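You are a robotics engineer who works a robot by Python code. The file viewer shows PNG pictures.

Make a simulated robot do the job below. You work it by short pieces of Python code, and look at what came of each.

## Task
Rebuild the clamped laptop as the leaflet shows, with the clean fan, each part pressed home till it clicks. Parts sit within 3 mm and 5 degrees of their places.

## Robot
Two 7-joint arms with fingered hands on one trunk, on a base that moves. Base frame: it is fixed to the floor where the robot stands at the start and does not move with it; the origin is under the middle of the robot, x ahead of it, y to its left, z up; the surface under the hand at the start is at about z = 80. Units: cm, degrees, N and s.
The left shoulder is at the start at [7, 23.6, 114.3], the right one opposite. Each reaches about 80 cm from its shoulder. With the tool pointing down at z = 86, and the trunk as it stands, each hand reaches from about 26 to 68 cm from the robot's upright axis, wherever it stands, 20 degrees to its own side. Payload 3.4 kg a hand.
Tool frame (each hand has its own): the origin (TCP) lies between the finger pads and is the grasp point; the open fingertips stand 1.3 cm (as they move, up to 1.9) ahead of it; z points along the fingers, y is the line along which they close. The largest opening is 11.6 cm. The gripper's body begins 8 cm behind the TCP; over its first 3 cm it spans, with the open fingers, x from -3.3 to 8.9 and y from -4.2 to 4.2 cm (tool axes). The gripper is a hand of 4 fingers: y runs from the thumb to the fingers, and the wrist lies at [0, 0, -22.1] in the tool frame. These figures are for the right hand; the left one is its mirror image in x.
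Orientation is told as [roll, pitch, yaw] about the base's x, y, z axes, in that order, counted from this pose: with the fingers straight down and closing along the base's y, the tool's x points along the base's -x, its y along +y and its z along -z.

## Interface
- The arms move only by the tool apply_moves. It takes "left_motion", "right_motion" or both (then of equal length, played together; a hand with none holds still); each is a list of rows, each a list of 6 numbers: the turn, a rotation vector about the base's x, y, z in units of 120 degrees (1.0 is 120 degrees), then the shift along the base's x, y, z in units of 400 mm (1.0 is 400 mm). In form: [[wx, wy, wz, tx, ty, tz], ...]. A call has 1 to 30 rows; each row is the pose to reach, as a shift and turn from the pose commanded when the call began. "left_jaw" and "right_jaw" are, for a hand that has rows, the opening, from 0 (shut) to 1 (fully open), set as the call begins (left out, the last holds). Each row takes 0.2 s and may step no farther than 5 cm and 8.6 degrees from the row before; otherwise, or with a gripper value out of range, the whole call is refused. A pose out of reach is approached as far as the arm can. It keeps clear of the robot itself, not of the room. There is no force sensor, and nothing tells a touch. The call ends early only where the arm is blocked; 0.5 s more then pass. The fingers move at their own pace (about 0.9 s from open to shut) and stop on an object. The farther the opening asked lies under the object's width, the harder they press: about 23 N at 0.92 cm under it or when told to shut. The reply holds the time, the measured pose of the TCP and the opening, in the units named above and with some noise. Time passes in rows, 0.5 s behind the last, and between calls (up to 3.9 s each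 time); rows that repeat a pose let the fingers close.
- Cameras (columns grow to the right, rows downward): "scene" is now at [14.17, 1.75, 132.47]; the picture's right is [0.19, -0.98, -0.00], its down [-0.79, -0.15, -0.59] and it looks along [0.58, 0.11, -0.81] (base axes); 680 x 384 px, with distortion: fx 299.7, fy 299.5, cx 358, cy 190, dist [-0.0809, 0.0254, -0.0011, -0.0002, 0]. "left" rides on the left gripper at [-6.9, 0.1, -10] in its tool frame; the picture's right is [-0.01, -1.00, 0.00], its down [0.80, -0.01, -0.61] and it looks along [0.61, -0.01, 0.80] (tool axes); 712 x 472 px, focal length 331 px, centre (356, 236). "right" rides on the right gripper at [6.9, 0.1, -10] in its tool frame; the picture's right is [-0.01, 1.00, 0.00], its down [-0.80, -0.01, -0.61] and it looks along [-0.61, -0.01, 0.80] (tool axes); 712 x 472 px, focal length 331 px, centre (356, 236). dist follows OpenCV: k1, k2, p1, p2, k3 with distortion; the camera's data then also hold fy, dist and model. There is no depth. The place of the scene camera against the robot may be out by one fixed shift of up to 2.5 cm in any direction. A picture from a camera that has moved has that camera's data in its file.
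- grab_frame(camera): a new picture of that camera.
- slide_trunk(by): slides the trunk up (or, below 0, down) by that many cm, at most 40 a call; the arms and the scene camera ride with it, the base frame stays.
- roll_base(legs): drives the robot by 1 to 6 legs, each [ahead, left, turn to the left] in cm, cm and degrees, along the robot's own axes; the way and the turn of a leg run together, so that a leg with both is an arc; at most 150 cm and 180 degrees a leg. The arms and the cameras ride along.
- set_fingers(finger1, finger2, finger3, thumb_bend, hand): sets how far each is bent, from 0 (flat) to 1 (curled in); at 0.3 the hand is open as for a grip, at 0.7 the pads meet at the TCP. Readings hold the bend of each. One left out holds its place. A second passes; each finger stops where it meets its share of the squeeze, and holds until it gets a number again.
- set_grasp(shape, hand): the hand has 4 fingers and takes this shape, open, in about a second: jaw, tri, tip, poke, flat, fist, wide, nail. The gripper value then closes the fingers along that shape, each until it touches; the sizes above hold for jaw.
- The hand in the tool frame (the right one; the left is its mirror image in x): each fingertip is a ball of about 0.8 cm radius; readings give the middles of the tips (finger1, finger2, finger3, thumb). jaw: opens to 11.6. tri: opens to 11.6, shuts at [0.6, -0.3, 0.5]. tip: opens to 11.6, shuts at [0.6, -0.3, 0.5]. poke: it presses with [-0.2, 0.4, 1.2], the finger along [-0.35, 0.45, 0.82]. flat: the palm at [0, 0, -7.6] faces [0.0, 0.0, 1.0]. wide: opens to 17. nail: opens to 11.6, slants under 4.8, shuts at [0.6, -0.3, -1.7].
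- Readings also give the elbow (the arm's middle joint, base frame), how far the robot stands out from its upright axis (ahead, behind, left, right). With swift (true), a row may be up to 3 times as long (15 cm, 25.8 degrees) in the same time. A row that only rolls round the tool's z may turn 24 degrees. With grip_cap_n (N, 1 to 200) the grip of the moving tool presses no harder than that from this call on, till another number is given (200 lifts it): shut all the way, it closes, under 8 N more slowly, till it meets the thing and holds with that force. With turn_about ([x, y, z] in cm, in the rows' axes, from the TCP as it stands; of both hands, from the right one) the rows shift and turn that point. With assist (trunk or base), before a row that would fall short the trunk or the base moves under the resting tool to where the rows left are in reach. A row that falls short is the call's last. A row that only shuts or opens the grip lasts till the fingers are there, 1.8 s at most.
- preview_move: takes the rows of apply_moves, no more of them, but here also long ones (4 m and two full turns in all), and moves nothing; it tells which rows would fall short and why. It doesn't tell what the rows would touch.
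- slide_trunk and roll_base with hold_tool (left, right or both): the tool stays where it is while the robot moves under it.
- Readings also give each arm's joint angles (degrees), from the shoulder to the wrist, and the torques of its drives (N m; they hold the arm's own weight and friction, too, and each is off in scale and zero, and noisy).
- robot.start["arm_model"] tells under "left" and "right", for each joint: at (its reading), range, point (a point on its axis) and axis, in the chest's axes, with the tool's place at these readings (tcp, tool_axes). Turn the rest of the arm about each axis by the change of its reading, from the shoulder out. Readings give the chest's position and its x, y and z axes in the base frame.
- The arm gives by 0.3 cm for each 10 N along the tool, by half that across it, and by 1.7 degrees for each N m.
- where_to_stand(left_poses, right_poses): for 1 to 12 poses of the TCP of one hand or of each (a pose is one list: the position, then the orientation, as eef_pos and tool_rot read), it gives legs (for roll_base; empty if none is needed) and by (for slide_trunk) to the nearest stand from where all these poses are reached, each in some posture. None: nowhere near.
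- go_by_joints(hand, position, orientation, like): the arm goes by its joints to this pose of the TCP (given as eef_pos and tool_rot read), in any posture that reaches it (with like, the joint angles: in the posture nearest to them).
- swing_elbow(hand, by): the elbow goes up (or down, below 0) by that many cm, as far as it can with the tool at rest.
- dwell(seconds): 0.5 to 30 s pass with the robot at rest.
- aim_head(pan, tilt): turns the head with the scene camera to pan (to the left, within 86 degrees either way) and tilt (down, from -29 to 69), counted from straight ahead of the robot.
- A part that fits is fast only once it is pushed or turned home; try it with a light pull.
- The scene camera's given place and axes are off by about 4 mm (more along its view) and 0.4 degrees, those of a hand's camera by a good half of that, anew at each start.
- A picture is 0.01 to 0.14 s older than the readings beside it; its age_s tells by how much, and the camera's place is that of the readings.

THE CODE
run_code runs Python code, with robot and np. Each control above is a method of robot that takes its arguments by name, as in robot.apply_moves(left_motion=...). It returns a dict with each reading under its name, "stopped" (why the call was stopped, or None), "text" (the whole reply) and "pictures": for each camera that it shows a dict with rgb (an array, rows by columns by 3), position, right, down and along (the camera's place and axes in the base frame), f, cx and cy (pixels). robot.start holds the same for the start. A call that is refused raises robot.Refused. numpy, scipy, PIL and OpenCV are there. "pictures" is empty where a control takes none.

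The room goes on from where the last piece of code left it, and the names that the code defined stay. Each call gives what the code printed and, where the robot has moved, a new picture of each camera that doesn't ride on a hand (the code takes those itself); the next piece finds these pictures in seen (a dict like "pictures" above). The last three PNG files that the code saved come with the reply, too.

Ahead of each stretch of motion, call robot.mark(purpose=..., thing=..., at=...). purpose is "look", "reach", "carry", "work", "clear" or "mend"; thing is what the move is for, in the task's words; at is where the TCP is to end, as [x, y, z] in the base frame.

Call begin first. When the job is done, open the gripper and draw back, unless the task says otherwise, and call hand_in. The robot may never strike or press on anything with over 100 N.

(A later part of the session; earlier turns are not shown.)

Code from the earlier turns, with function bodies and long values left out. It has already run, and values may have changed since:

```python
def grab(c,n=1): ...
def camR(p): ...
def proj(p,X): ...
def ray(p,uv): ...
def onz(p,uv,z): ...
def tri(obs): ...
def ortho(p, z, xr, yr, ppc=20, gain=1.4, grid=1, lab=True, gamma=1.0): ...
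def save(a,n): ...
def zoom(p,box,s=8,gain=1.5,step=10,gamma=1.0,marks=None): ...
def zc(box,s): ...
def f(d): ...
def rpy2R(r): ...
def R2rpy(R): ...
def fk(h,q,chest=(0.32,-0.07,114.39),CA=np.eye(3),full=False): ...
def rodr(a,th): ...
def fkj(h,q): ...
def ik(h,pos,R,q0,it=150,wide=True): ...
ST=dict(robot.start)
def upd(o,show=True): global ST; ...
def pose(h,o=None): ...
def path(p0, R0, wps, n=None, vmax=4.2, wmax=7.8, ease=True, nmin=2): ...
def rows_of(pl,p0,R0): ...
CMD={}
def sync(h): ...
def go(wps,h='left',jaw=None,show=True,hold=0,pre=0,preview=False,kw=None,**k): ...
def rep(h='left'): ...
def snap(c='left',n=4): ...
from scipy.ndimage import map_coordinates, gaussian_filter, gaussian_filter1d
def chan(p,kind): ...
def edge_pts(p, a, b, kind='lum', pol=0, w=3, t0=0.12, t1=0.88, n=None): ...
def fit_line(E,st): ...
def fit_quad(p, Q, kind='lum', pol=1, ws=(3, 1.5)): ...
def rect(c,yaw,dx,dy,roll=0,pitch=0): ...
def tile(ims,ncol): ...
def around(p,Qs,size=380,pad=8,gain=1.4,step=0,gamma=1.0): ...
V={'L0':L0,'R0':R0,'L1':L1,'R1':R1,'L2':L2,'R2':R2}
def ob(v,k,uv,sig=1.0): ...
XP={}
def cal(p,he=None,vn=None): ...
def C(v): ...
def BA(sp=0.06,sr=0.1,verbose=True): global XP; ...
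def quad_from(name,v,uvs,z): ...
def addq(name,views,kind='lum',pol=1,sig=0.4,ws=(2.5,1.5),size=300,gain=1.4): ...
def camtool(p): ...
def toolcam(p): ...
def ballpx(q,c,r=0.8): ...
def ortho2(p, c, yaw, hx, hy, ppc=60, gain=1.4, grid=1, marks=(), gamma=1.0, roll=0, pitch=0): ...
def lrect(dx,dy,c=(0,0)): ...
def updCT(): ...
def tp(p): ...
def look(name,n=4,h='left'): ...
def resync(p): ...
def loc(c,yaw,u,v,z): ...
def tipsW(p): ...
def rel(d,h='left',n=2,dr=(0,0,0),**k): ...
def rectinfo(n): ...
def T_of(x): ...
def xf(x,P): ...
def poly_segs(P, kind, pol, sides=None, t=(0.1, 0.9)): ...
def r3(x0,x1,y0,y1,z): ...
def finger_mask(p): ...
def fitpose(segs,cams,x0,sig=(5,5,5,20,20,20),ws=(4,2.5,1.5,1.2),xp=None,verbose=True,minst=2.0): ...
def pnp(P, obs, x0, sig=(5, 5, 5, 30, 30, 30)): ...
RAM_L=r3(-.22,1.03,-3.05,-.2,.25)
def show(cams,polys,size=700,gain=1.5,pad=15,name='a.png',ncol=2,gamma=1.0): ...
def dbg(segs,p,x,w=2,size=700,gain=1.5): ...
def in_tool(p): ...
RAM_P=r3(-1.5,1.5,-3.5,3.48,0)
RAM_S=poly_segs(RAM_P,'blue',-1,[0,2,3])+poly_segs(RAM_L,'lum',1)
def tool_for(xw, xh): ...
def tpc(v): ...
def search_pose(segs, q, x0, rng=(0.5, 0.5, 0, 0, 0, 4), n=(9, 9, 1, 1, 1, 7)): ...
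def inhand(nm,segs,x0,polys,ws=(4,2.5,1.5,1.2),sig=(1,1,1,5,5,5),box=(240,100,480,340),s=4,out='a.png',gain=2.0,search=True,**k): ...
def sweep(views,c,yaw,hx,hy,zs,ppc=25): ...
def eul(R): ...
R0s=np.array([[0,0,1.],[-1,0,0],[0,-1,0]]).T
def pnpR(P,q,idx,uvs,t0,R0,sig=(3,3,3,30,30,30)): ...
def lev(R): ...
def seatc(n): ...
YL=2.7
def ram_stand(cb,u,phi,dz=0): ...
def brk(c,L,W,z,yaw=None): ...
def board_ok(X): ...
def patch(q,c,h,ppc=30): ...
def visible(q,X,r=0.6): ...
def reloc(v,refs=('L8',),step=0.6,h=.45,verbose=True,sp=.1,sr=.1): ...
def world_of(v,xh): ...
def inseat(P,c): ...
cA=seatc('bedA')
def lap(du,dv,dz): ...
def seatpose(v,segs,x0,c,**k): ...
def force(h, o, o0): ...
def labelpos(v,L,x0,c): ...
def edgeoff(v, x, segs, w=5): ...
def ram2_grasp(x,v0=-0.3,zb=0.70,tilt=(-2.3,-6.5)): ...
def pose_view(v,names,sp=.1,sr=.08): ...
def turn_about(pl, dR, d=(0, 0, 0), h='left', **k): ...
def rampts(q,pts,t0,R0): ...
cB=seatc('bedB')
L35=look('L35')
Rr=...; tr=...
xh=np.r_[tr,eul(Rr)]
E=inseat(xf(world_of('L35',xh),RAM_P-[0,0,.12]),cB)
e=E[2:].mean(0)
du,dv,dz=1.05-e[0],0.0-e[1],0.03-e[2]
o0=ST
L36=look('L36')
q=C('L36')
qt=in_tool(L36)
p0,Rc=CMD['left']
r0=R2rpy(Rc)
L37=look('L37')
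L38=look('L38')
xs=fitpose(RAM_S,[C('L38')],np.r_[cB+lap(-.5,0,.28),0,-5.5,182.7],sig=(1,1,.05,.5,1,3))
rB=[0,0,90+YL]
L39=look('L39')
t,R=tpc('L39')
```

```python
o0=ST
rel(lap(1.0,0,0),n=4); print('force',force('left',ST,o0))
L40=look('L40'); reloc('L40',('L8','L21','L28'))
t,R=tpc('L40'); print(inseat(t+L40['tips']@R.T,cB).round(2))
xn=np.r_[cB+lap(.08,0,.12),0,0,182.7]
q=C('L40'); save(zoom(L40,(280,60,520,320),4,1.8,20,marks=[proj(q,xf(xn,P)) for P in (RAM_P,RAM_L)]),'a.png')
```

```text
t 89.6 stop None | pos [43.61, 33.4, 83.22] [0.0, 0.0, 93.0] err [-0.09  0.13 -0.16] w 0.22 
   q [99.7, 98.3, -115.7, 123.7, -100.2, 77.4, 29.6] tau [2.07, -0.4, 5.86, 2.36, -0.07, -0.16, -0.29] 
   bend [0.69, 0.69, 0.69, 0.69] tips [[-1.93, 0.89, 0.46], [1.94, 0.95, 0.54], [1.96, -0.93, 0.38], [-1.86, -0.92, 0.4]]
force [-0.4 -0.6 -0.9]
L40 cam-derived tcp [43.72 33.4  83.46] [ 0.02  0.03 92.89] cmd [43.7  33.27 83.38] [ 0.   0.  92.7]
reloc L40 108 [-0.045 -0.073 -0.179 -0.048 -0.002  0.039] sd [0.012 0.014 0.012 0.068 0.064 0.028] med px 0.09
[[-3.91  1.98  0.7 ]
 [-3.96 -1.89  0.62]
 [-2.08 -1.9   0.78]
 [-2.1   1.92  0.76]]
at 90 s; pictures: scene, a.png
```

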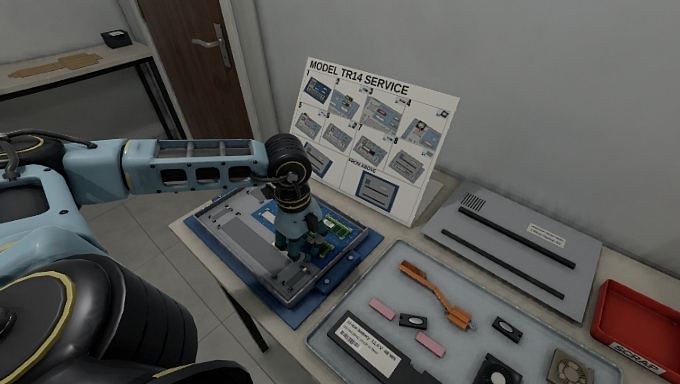

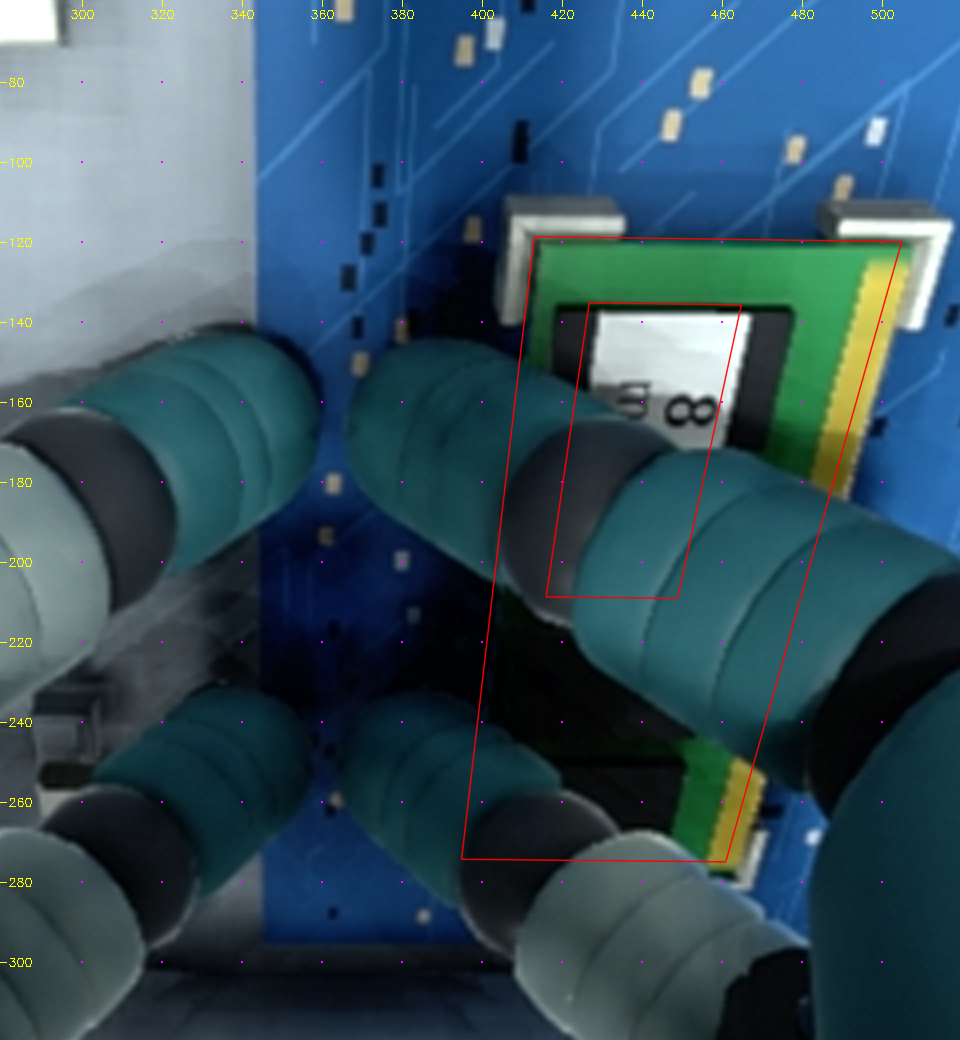

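```python
CMD['left']=tpc('L40'); gp=cB+lap(-.2,0,0)
robot.mark(purpose='work',thing='second memory module',at=[gp[0],gp[1],83.9])
p0=CMD['left'][0]
go([(p0+lap(-.1,0,1.0),rB),([gp[0],gp[1],84.6],rB)],n=4,ease=False,jaw=0)
o0=ST; L41=look('L41'); reloc('L41',('L8','L21','L28'))
e41=edgeoff('L41',xn,poly_segs(RAM_L,'lum',1)); t=tpc('L41')[0]; print(e41,inseat(t,cB))
rel([0,0,83.1-t[2]],n=5,hold=1); print('force',force('left',ST,o0))
L42=look('L42'); reloc('L42',('L8','L21','L28'))
robot.mark(purpose='clear',thing='second memory module',at=[gp[0],gp[1],85.3])
rel([0,0,2.2],n=3)
L43=look('L43'); reloc('L43',('L8','L21','L28'))
for v in ('L41','L42','L43'): print(v,edgeoff(v,xn,poly_segs(RAM_L,'lum',1)),tpc(v)[0].round(2))
save(tile([ortho2(C(v),cB+[0,0,.37],YL,2.4,4.4,80,gain=1.6,marks=[lrect(3,6.96,(.08,0))],gamma=.8) for v in ('L41','L42','L43')],2),'a.png')
```

```text
t 90.8 stop None | pos [46.36, 33.38, 84.53] [0.2, 0.2, 92.3] err [-0.13 -0.02 -0.07] w 0.03 
   q [100.0, 92.9, -113.3, 118.9, -96.8, 78.7, 29.1] tau [3.43, -1.37, 6.5, 1.9, 0.05, -0.19, -0.25] 
   bend [0.71, 0.71, 0.71, 0.7] tips [[-1.86, 0.59, 0.4], [1.92, 0.54, 0.49], [1.95, -0.66, 0.42], [-1.91, -0.54, 0.4]]
L41 cam-derived tcp [46.41 33.39 84.68] [ 0.16  0.08 92.4 ] cmd [46.49 33.4  84.6 ] [ 0.   0.  92.7]
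reloc L41 133 [ 0.04  -0.071 -0.066 -0.046 -0.     0.005] sd [0.016 0.014 0.011 0.065 0.069 0.025] med px 0.12
[-0.054 -0.071  0.05     nan] [[-0.25282972 -0.08011581  2.48413271]]
t 92.2 stop None | pos [46.38, 33.37, 84.02] [-0.2, -0.2, 92.6] err [-0.11 -0.03  0.94] w 0.03 
   q [98.8, 92.3, -113.7, 118.0, -97.5, 76.9, 29.2] tau [-3.49, -1.09, -0.99, 2.04, 0.52, -0.66, -0.31] 
   bend [0.71, 0.71, 0.71, 0.7] tips [[-1.8, 0.46, 0.46], [1.89, 0.53, 0.36], [1.95, -0.66, 0.42], [-1.91, -0.54, 0.4]]
force [-0.7  2.6 25.2]
L42 cam-derived tcp [46.48 33.23 84.09] [-0.3  -0.03 92.57] cmd [46.49 33.4  83.08] [ 0.   0.  92.7]
reloc L42 129 [-0.028  0.09  -0.115  0.004  0.004  0.016] sd [0.014 0.014 0.01  0.066 0.064 0.024] med px 0.12
t 93.3 stop None | pos [46.23, 33.36, 85.27] [0.1, 0.1, 92.4] err [-0.26 -0.04 -0.01] w 0.03 
   q [99.6, 93.4, -111.6, 119.3, -96.4, 79.8, 28.9] tau [3.94, -1.38, 6.36, 1.75, 0.19, -0.07, -0.26] 
   bend [0.71, 0.71, 0.71, 0.7] tips [[-1.8, 0.46, 0.46], [1.89, 0.53, 0.36], [1.95, -0.66, 0.42], [-1.91, -0.54, 0.4]]
L43 cam-derived tcp [46.39 33.28 85.36] [ 0.05  0.03 92.39] cmd [46.49 33.4  85.28] [ 0.   0.  92.7]
reloc L43 136 [-0.025  0.106 -0.055 -0.011 -0.022  0.051] sd [0.017 0.016 0.011 0.066 0.069 0.025] med px 0.11
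L41 [-0.054 -0.071  0.05     nan] [46.44 33.32 84.61]
L42 [-0.039 -0.06   0.026  0.045] [46.45 33.32 83.98]
L43 [-0.031 -0.064  0.029    nan] [46.37 33.38 85.3 ]
at 93 s; pictures: scene, a.png
```

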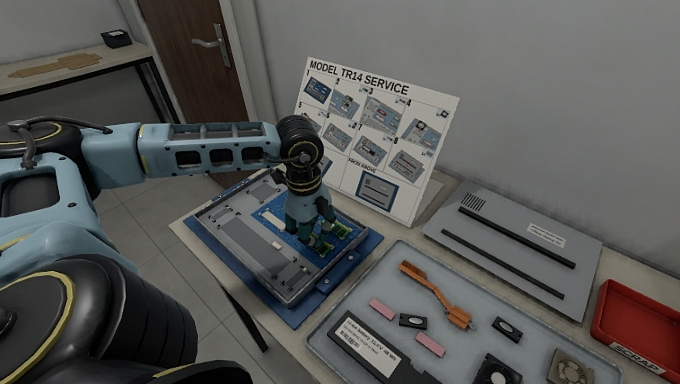

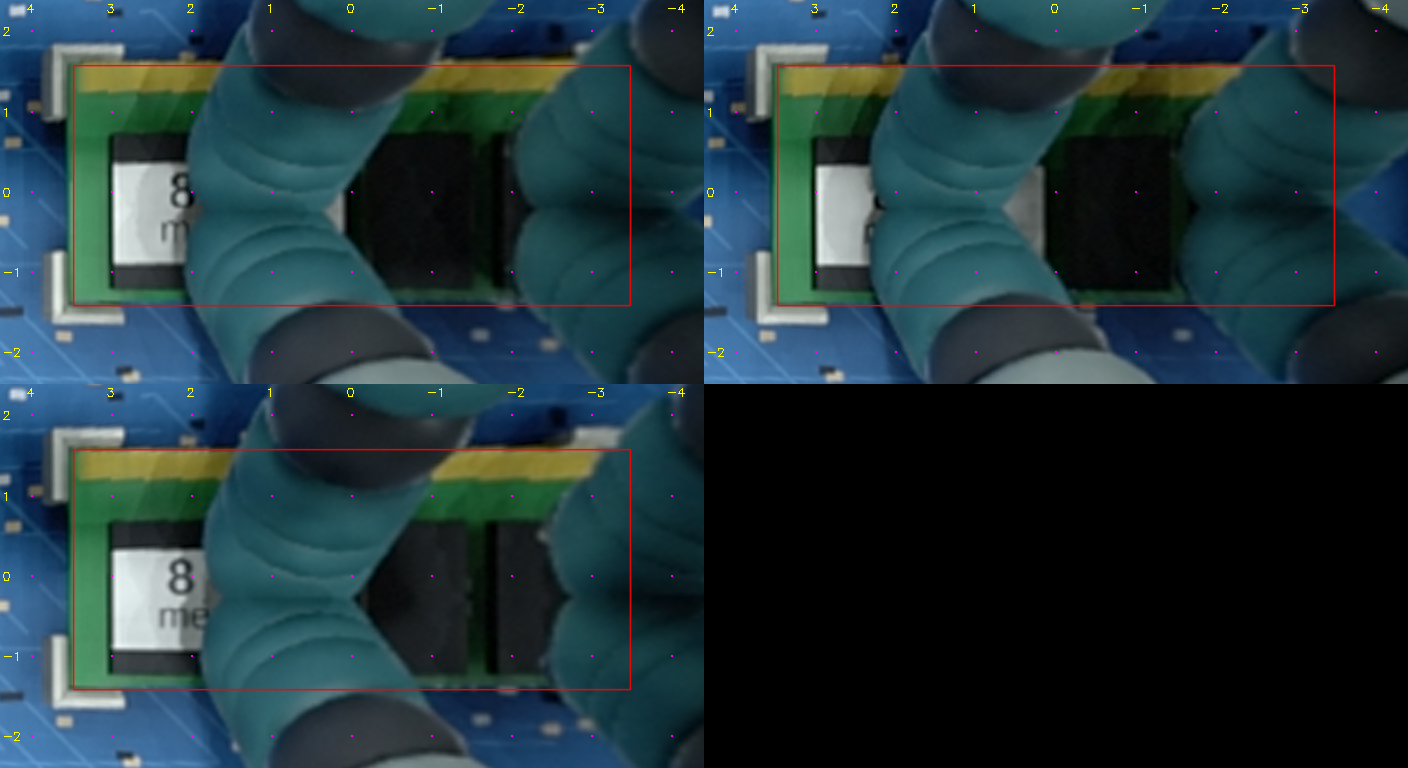

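```python
def profile(v,c,z,u0,u1,hy=4.2,ppc=100):
    a=ortho2(C(v),np.r_[c[:2],z],YL,3,hy,ppc,1,0).astype(np.float32); r0,r1=int((3-u1)*ppc),int((3-u0)*ppc)
    g=a[r0:r1,:,1].mean(0); vs=hy-(np.arange(len(g))+.5)/ppc; return vs,g
def edges1d(vs,g,near,sign,w=.16):
    d=gaussian_filter1d(g,3,order=1)*sign; m=np.abs(vs-near)<w; i=np.argmax(np.where(m,d,-1e9)); return round(vs[i],2)
for c,vsn in ((cA,('L26','L27','L28')),(cB,('L41','L42','L43'))):
    for v in vsn:
        vs,g=profile(v,c,c[2]+.35,0.38,0.62); vs2,g2=profile(v,c,c[2]+.35,-1.15,-1.0)
        print(v,[edges1d(vs,g,3.05,-1),edges1d(vs,g,-1.5,1),edges1d(vs,g,-.0,1,.25)],[edges1d(vs2,g2,3.05,-1),edges1d(vs2,g2,-1.5,1),edges1d(vs2,g2,-.0,1,.25)])
save(tile([ortho2(C(v),c+lap(.1,-.5,.35),YL,1.9,2.0,120,gain=3.5,gamma=.7) for c,vsn in ((cA,('L26','L27','L28')),(cB,('L41','L42','L43'))) for v in vsn],3),'a.png')
```

```text
L26 [np.float64(3.0), np.float64(-1.54), np.float64(-0.04)] [np.float64(3.02), np.float64(-1.56), np.float64(-0.08)]
L27 [np.float64(3.07), np.float64(-1.46), np.float64(-0.22)] [np.float64(3.07), np.float64(-1.47), np.float64(0.06)]
L28 [np.float64(3.07), np.float64(-1.54), np.float64(0.13)] [np.float64(3.06), np.float64(-1.43), np.float64(-0.18)]
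L41 [np.float64(3.04), np.float64(-1.51), np.float64(0.08)] [np.float64(3.04), np.float64(-1.54), np.float64(-0.18)]
L42 [np.float64(3.06), np.float64(-1.43), np.float64(-0.25)] [np.float64(3.06), np.float64(-1.62), np.float64(0.17)]
L43 [np.float64(3.06), np.float64(-1.34), np.float64(0.02)] [np.float64(3.06), np.float64(-1.46), np.float64(0.19)]
at 93 s; pictures: a.png
```

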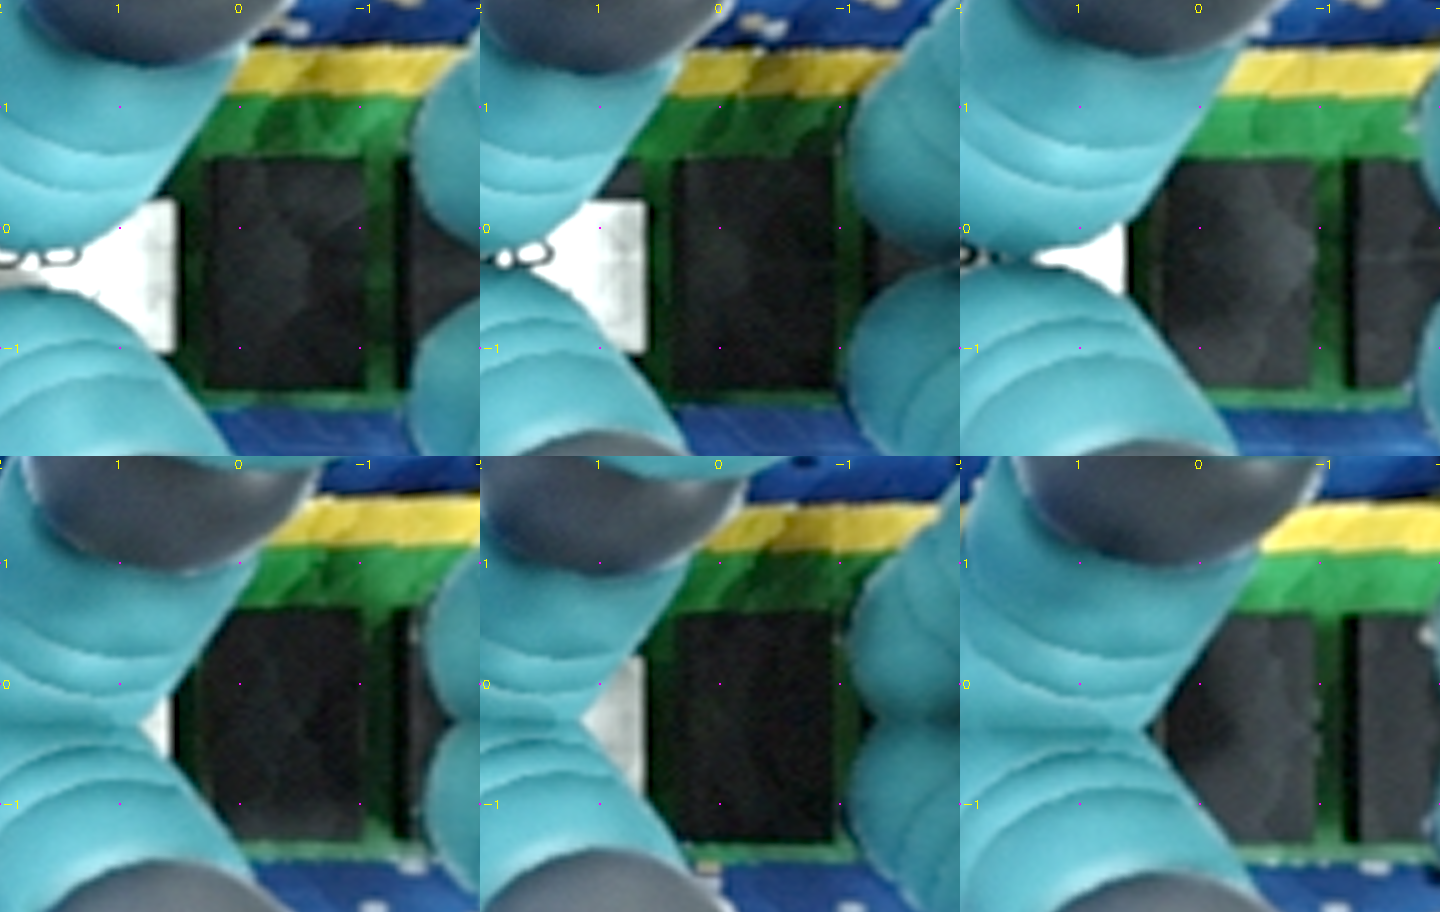

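```python
cS0=np.array([35.6,-6.9,81.1])
Q=xf(np.r_[cS0,0,0,10],r3(-1.1,1.1,-4,4,0))
save(tile([around(C(v),[proj(C(v),Q)],500,14,g,step=10,gamma=.85) for v,g in (('L34',2),('L30',1.8),('L33',2),('L2',1.6),('R4',1.9),('R30',1.9),('S0',1.5),('L1',1.3),('L14',1.6))],3),'a.png')
cS=seatc('bedS')
save(tile([ortho2(C(v),cS+[0,0,dz],YL,2.2,5,70,gain=1.3) for v in ('L0','S1') for dz in (0,.3)],2),'b.png')
```

```text
at 93 s; pictures: a.png, b.png
```

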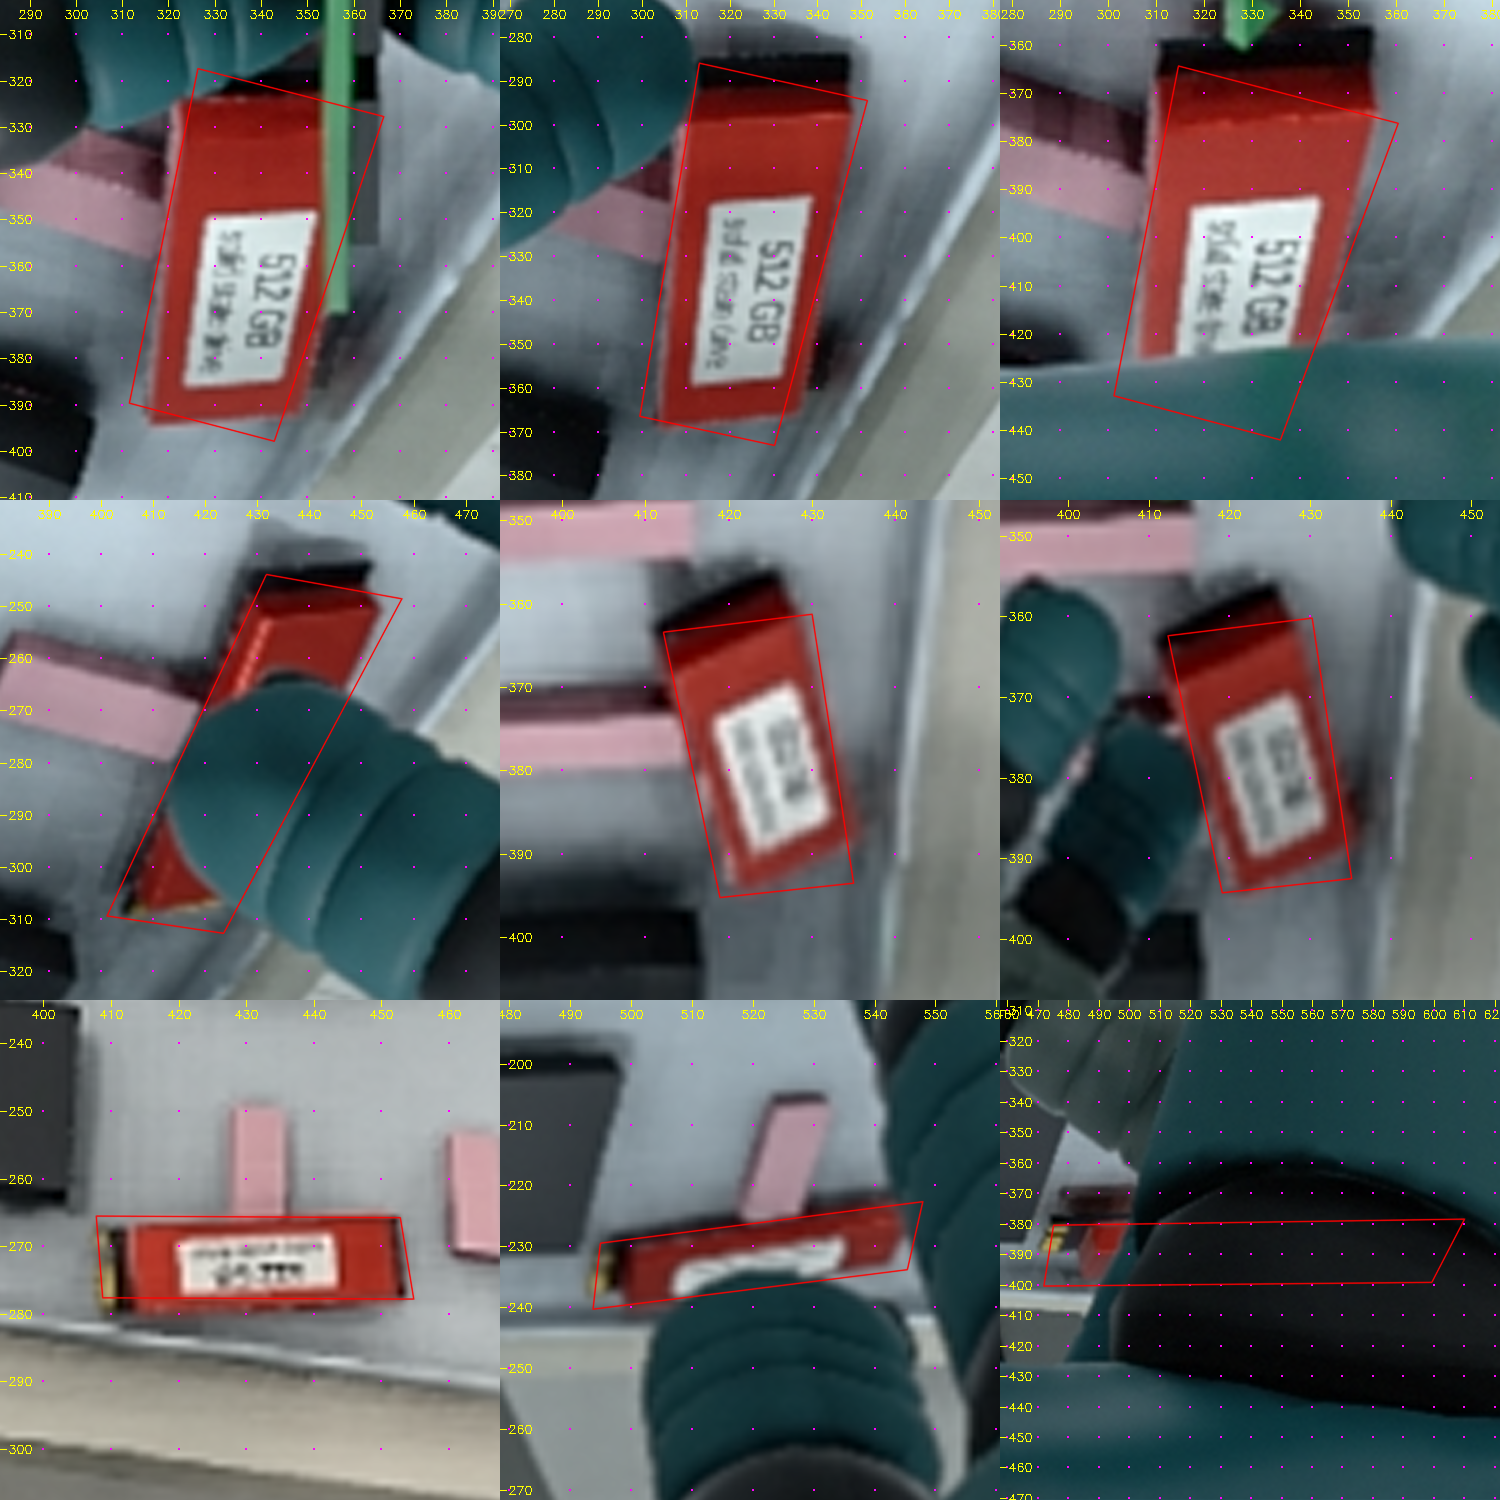

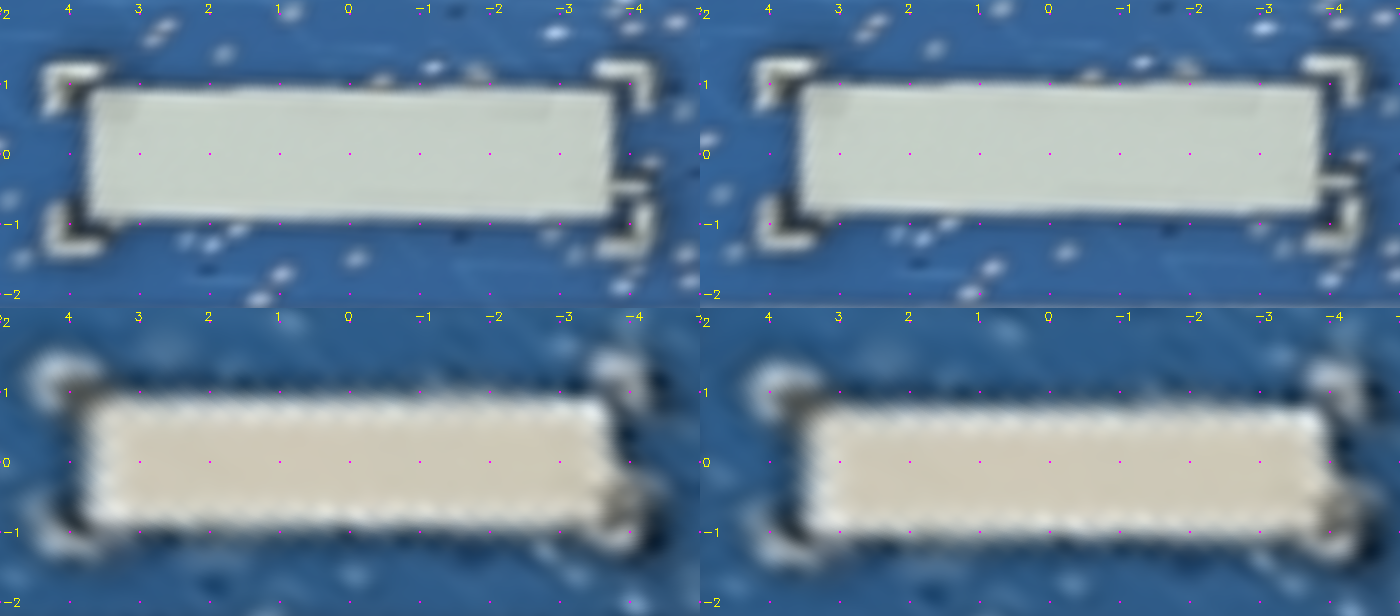

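```python
G={'L30':[(315.2,318.2),(339,316.4),(332.2,357.6),(311.4,359.9)],'L34':[(327.6,349.3),(352,348.2),(344.9,384.7),(323,386.7)],'R4':[(418,373.3),(427.4,369.2),(432.3,386.3),(423.5,390.2)],'S0':[(443.2,268.3),(443.8,276.2),(420.4,277.3),(420,269.3)]}
G['R30']=[(u+.3,v+.3) for u,v in G['R4']]
QS={v:fit_quad(V[v],G[v],'green',1,(1.5,1.2)) for v in G}
SL=np.array([tri([(C(v),QS[v][i]) for v in ('L30','R4','S0','L34')])[0] for i in range(4)]); print(SL.round(2),np.linalg.norm(SL-np.roll(SL,1,0),axis=1).round(2))
print([np.round(proj(C(v),SL)-QS[v],1).tolist() for v in G])
ex=(SL[0]-SL[1]+SL[3]-SL[2]); ey=(SL[3]-SL[0]+SL[2]-SL[1]); ey/=np.linalg.norm(ey); ex-=ey*(ex@ey); ex/=np.linalg.norm(ex); Rs=np.c_[ex,ey,np.cross(ex,ey)]
xl=np.r_[SL.mean(0),eul(Rs)]; print(xl.round(2))
save(tile([ortho2(C(v),xf(xl,[0,0,dz]),xl[5],2.2,5.2,68,gain=g,roll=xl[3],pitch=xl[4],gamma=.8) for v,g in (('L30',1.8),('R4',1.9),('S0',1.5),('L1',1.3),('L14',1.8)) for dz in (0,-.5)],2),'a.png')
```

```text
[[36.52 -8.76 81.54]
 [35.25 -9.06 81.12]
 [34.32 -5.13 81.16]
 [35.61 -4.79 81.56]] [4.08 1.37 4.04 1.39]
[[[0.2, -0.8], [0.3, -0.8], [0.5, -0.9], [0.2, -0.7]], [[0.7, -1.7], [1.0, -1.6], [0.8, -1.2], [0.4, -1.3]], [[0.7, 0.8], [0.3, 1.0], [0.3, 0.9], [0.5, 0.8]], [[-0.2, -0.5], [-0.2, -0.4], [-0.2, -0.5], [-0.1, -0.3]], [[0.9, -0.2], [0.6, -0.1], [0.5, -0.1], [0.7, -0.2]]]
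[ 35.43  -6.94  81.34   0.47 -17.38  12.99]
at 93 s; pictures: a.png
```

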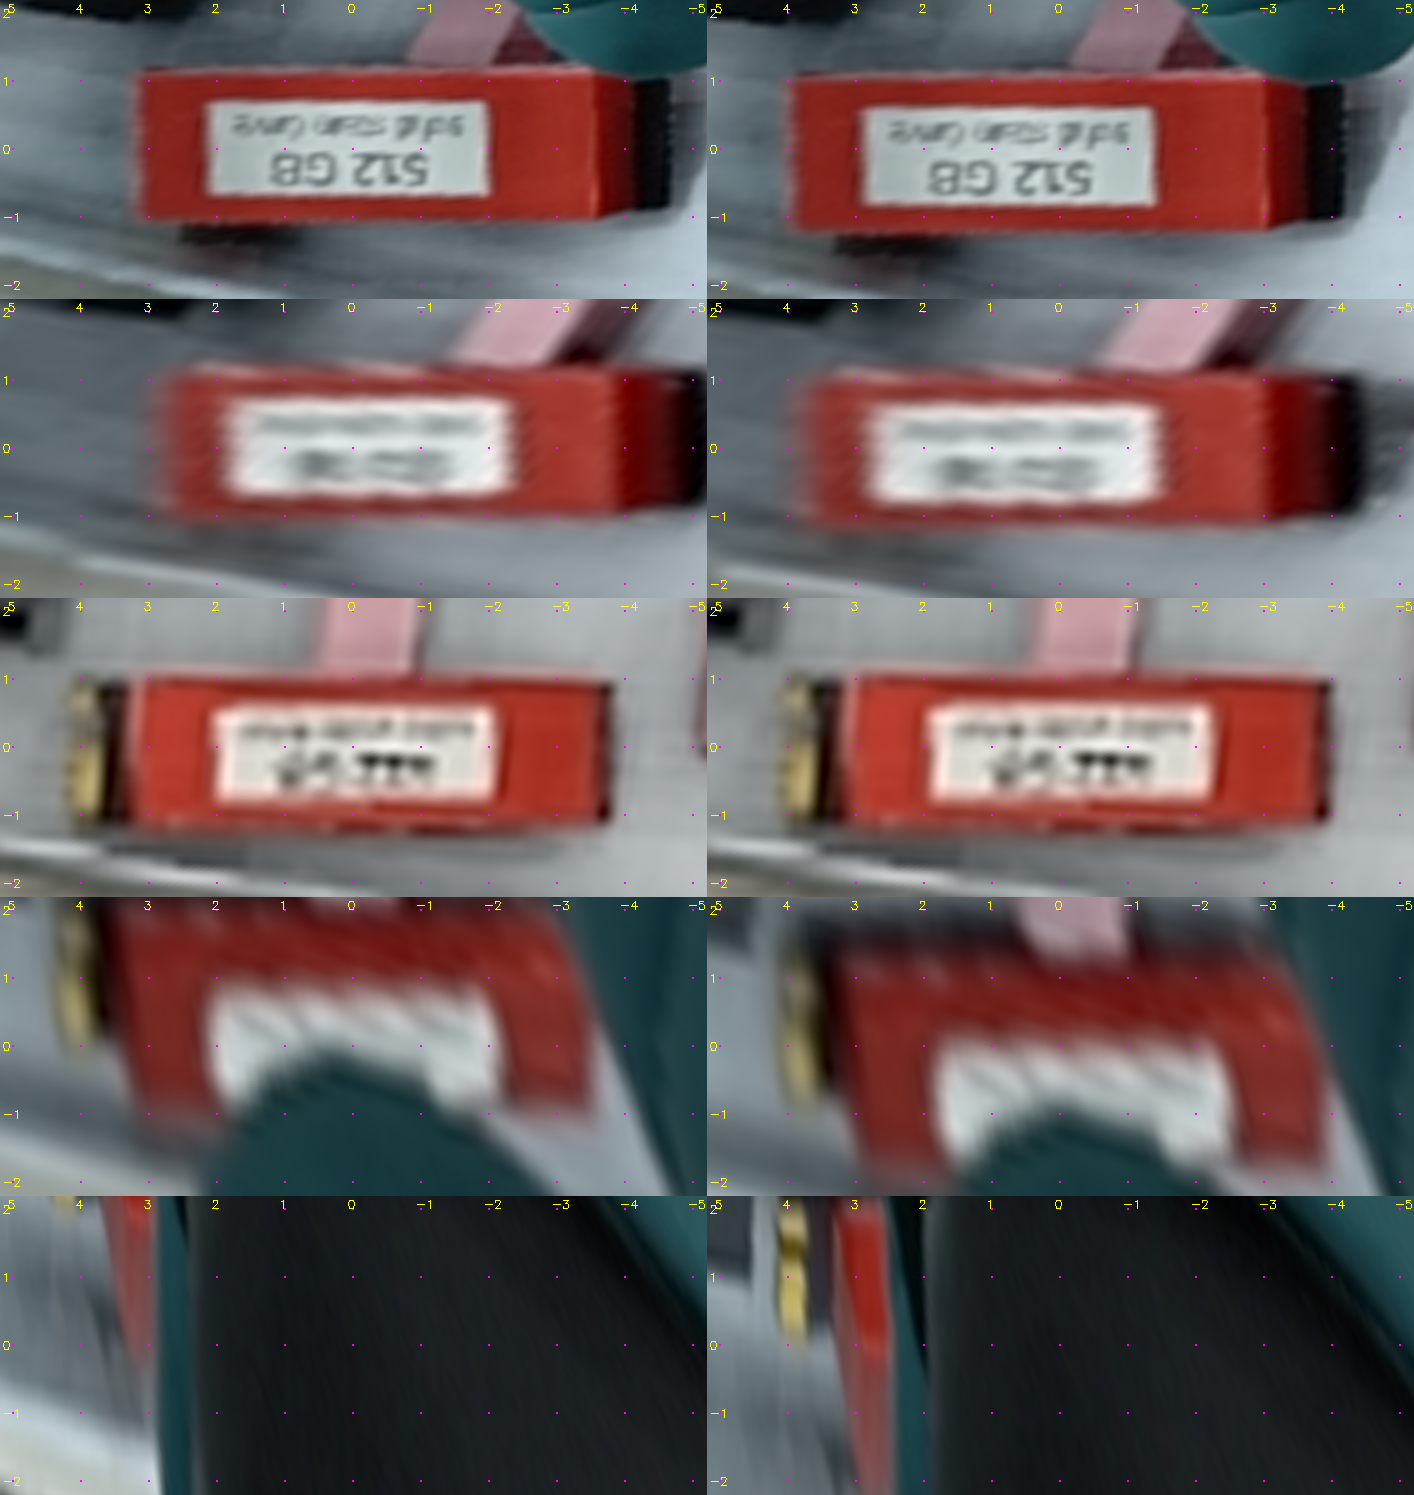

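```python
import inspect
print(list(V.keys()))
print(ST.keys())
rep('left')
```

```text
['L0', 'R0', 'L1', 'R1', 'L2', 'R2', 'L3', 'R3', 'L4', 'R4', 'L5', 'L6', 'R6', 'L7', 'R7', 'L8', 'S8', 'S0', 'S1', 'L9', 'L10', 'L11', 'L12', 'L13', 'L14', 'L15', 'L16', 'L17', 'L18', 'S18', 'L19', 'L20', 'L21', 'S21', 'L22', 'L23', 'L24', 'L25', 'L26', 'L27', 'L28', 'R29', 'L30', 'R30', 'L31', 'R31', 'L32', 'L33', 'R33', 'L34', 'L35', 'L36', 'L37', 'L38', 'L39', 'L40', 'L41', 'L42', 'L43']
dict_keys(['stopped', 'text', 't', 'left_eef_pos', 'left_tool_rot', 'left_width', 'left_shape', 'left_bend', 'left_fingertips', 'left_joint angles', 'left_joint torques', 'left_elbow', 'right_eef_pos', 'right_tool_rot', 'right_width', 'right_shape', 'right_bend', 'right_fingertips', 'right_joint angles', 'right_joint torques', 'right_elbow', "left joints allow a turn about the tool's z of", 'trunk travel left (down, up)', 'robot x, y, heading', 'stands out', 'chest position', 'chest axes', 'head pan, tilt', 'pictures'])
t 93.3 stop None | pos [46.23, 33.36, 85.27] [0.1, 0.1, 92.4] err [-0.26 -0.04 -0.01] w 0.03 
   q [99.6, 93.4, -111.6, 119.3, -96.4, 79.8, 28.9] tau [3.94, -1.38, 6.36, 1.75, 0.19, -0.07, -0.26] 
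   bend [0.71, 0.71, 0.71, 0.7] tips [[-1.8, 0.46, 0.46], [1.89, 0.53, 0.36], [1.95, -0.66, 0.42], [-1.91, -0.54, 0.4]]
at 93 s; pictures: none, as the robot has not moved
```

```python
p=snap('scene',4); V['S43']=p
save(zoom(p,(100,60,620,384),s=3,gain=1.2,step=0),'a.png')
```

```text
at 93 s; pictures: a.png
```

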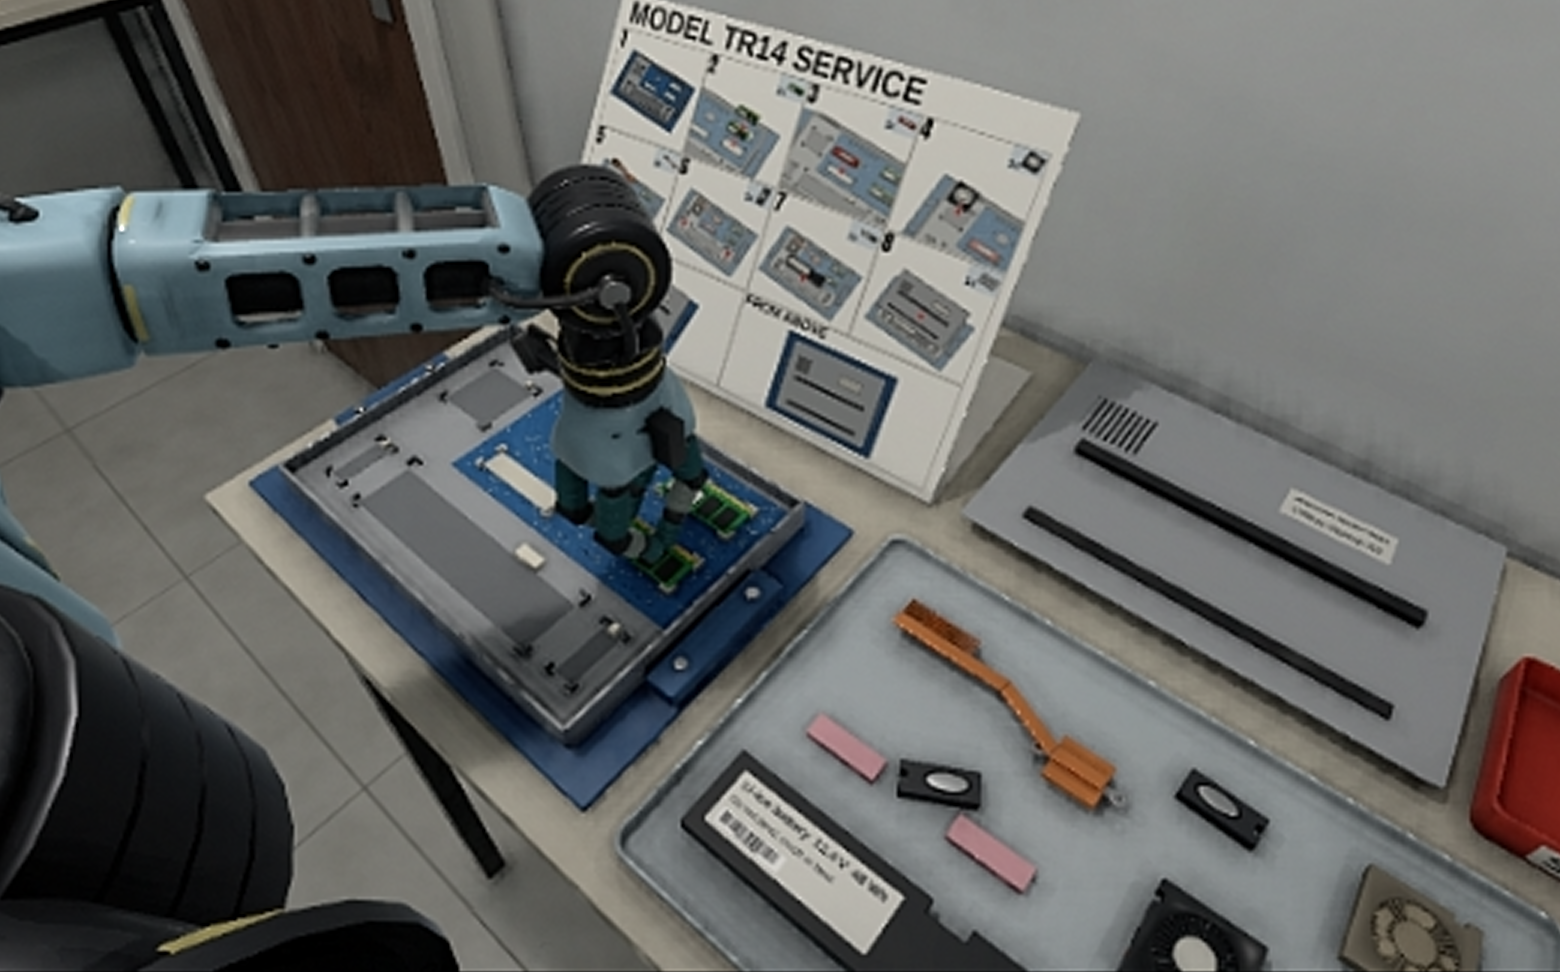

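```python
p=look('R43',6,'right')
ims=[]
for v in ['R43','L30','L34','L0']:
    q=C(v)
    try:
        ims.append(ortho2(q,(37,-7.5,81.2),YL,6,7,ppc=50,gain=1.6,grid=1,gamma=.8))
    except Exception as e: print(v,e)
    print(v,q['position'].round(1))
save(tile(ims,2),'a.png')
save(zoom(V['R43'],(0,0,712,472),s=2,gain=1.3,step=0),'b.png')
```

```text
R43 cam-derived tcp [ 42.94 -41.04  94.13] [-0.04  0.08 87.92] cmd [ 43. -41.  94.] [ 0.  0. 88.]
R43 [ 42.7 -48.3 104.4]
L30 [ 38.4 -24.1  94.4]
L34 [ 39.1 -25.   92.1]
L0 [ 56.7  26.4 123.3]
at 93 s; pictures: a.png, b.png
```

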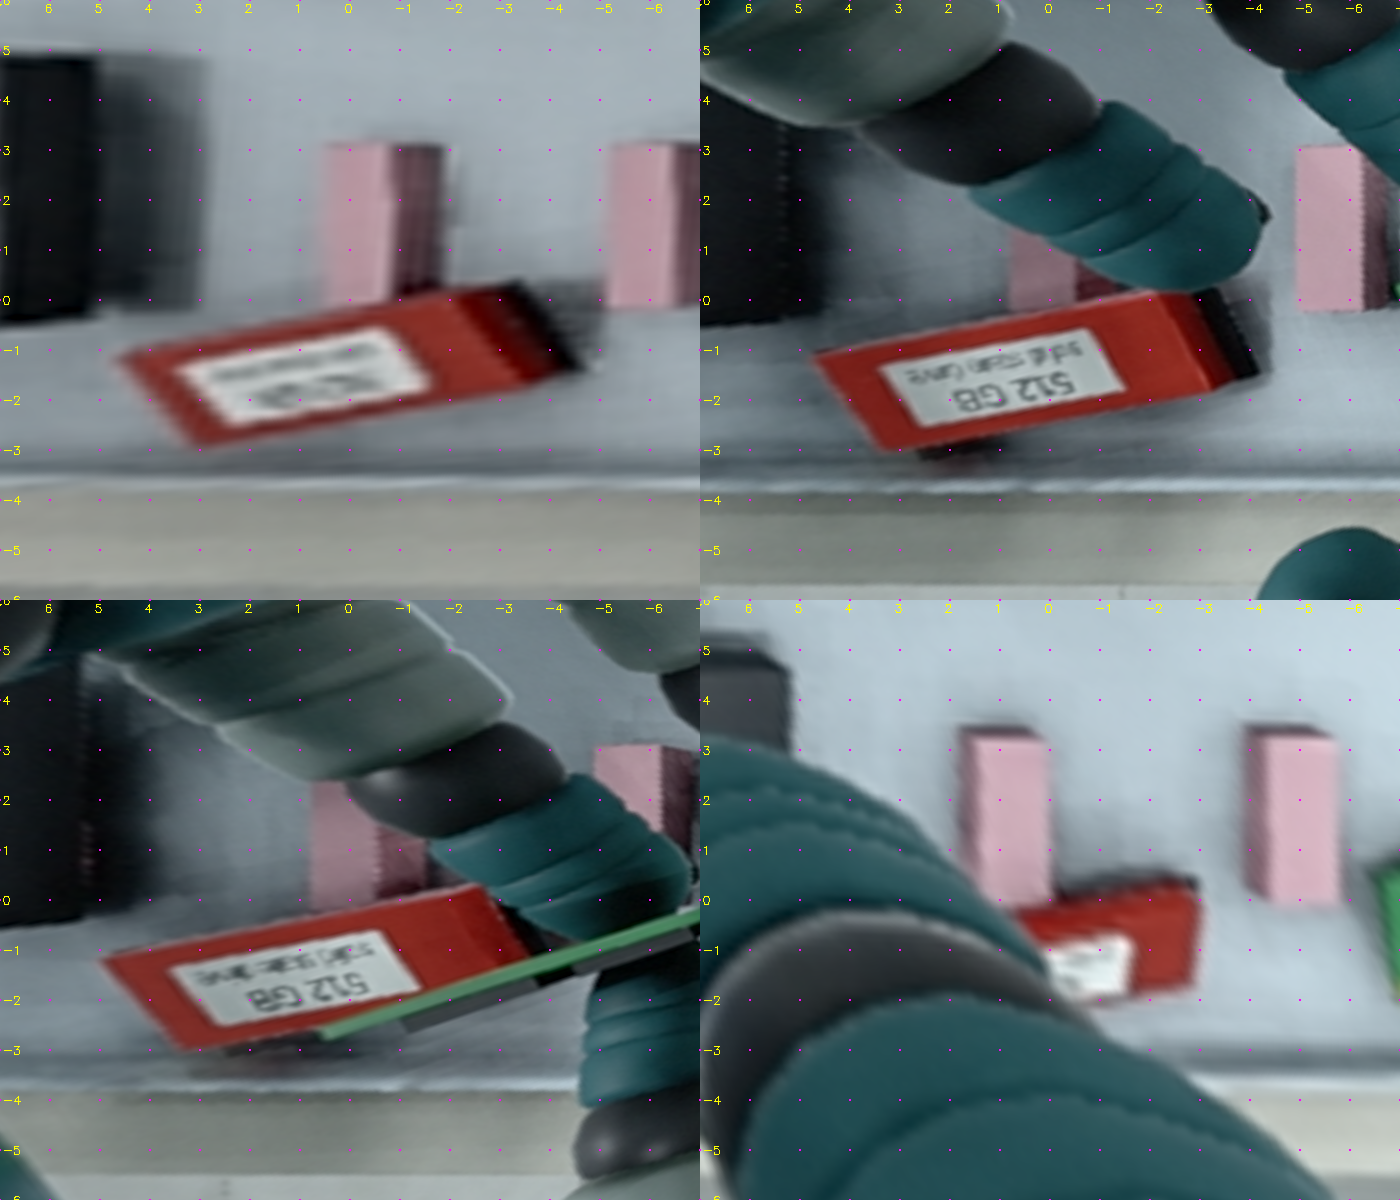

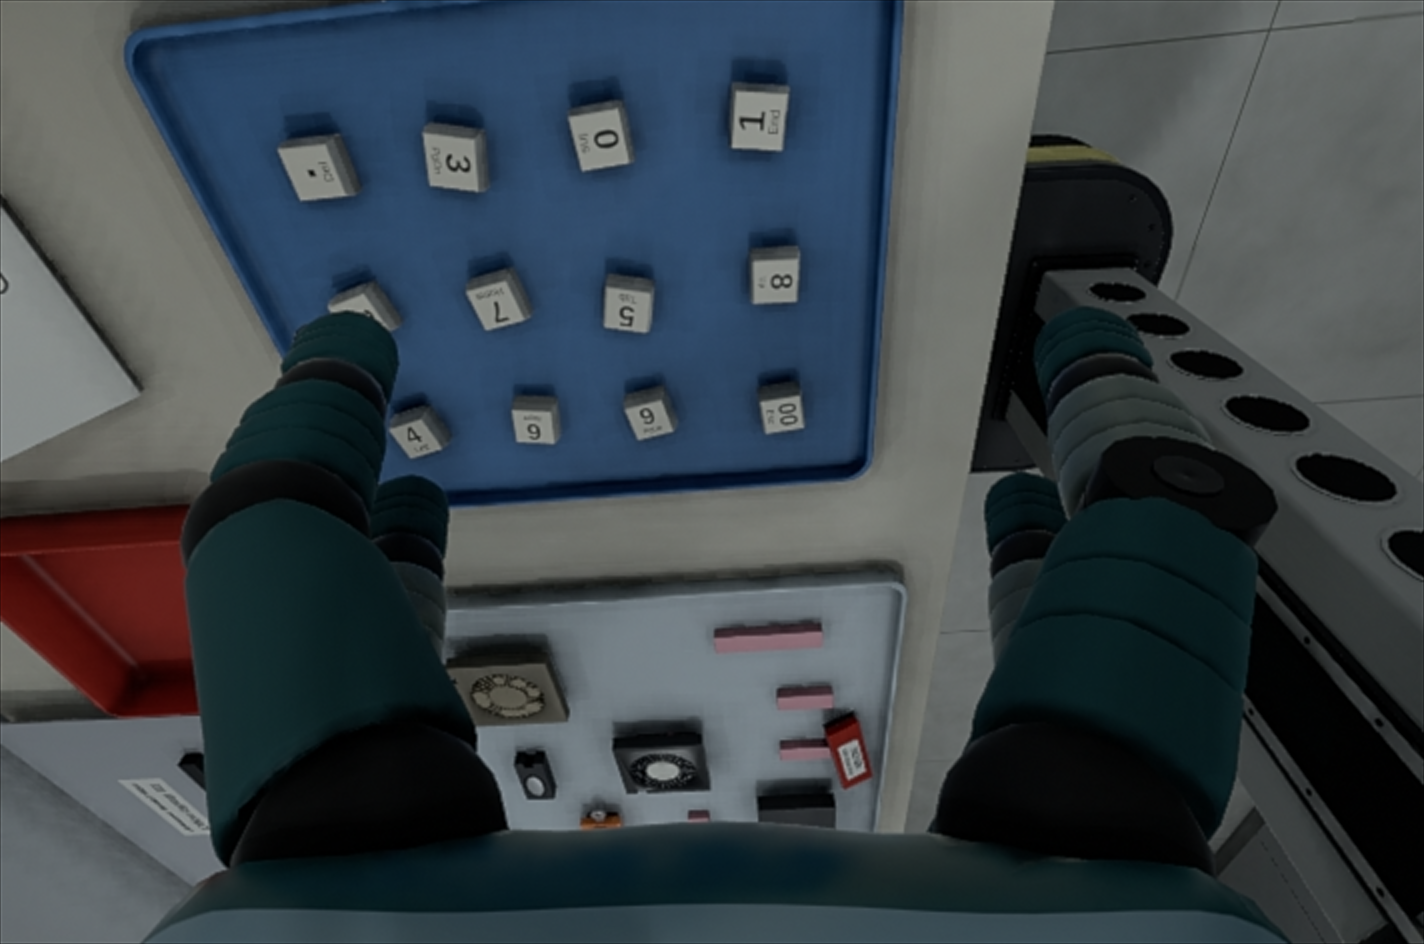

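```python
print(xl)
def boxlines(x,u0,u1,v0,v1,z0,z1):
    P=lambda z:np.array([[u0,v0,z],[u1,v0,z],[u1,v1,z],[u0,v1,z]])
    return [xf(x,P(z1)),xf(x,P(z0))]
ims=[]
for v in ['L30','L34','L31','L33','R4','R43']:
    q=C(v); Q=[proj(q,a) for a in boxlines(xl,-1.1,1.1,-3.55,3.15,-0.6,0)]
    A=np.vstack(Q); c=(A.min(0)+A.max(0))/2; h=int((A.max(0)-A.min(0)).max()/2+10)
    print(v,q['position'].round(1),c.round(),h)
    ims.append(zoom(q,(int(c[0])-h,int(c[1])-h,int(c[0])+h,int(c[1])+h),520/(2*h),gain=1.8,step=10,gamma=.7))
save(tile(ims,3),'a.png')
```

```text
[ 35.42717998  -6.93597846  81.34344951   0.46719511 -17.37993905  12.98510932]
L30 [ 38.4 -24.1  94.4] [326. 329.] 49
L34 [ 39.1 -25.   92.1] [340. 357.] 46
L31 [ 39.5 -24.6  90.1] [331. 406.] 50
L33 [ 39.2 -25.   89.4] [332. 403.] 46
R4 [ 42.6 -48.4 104.3] [424. 377.] 28
R43 [ 42.7 -48.3 104.4] [424. 376.] 29
at 93 s; pictures: a.png
```

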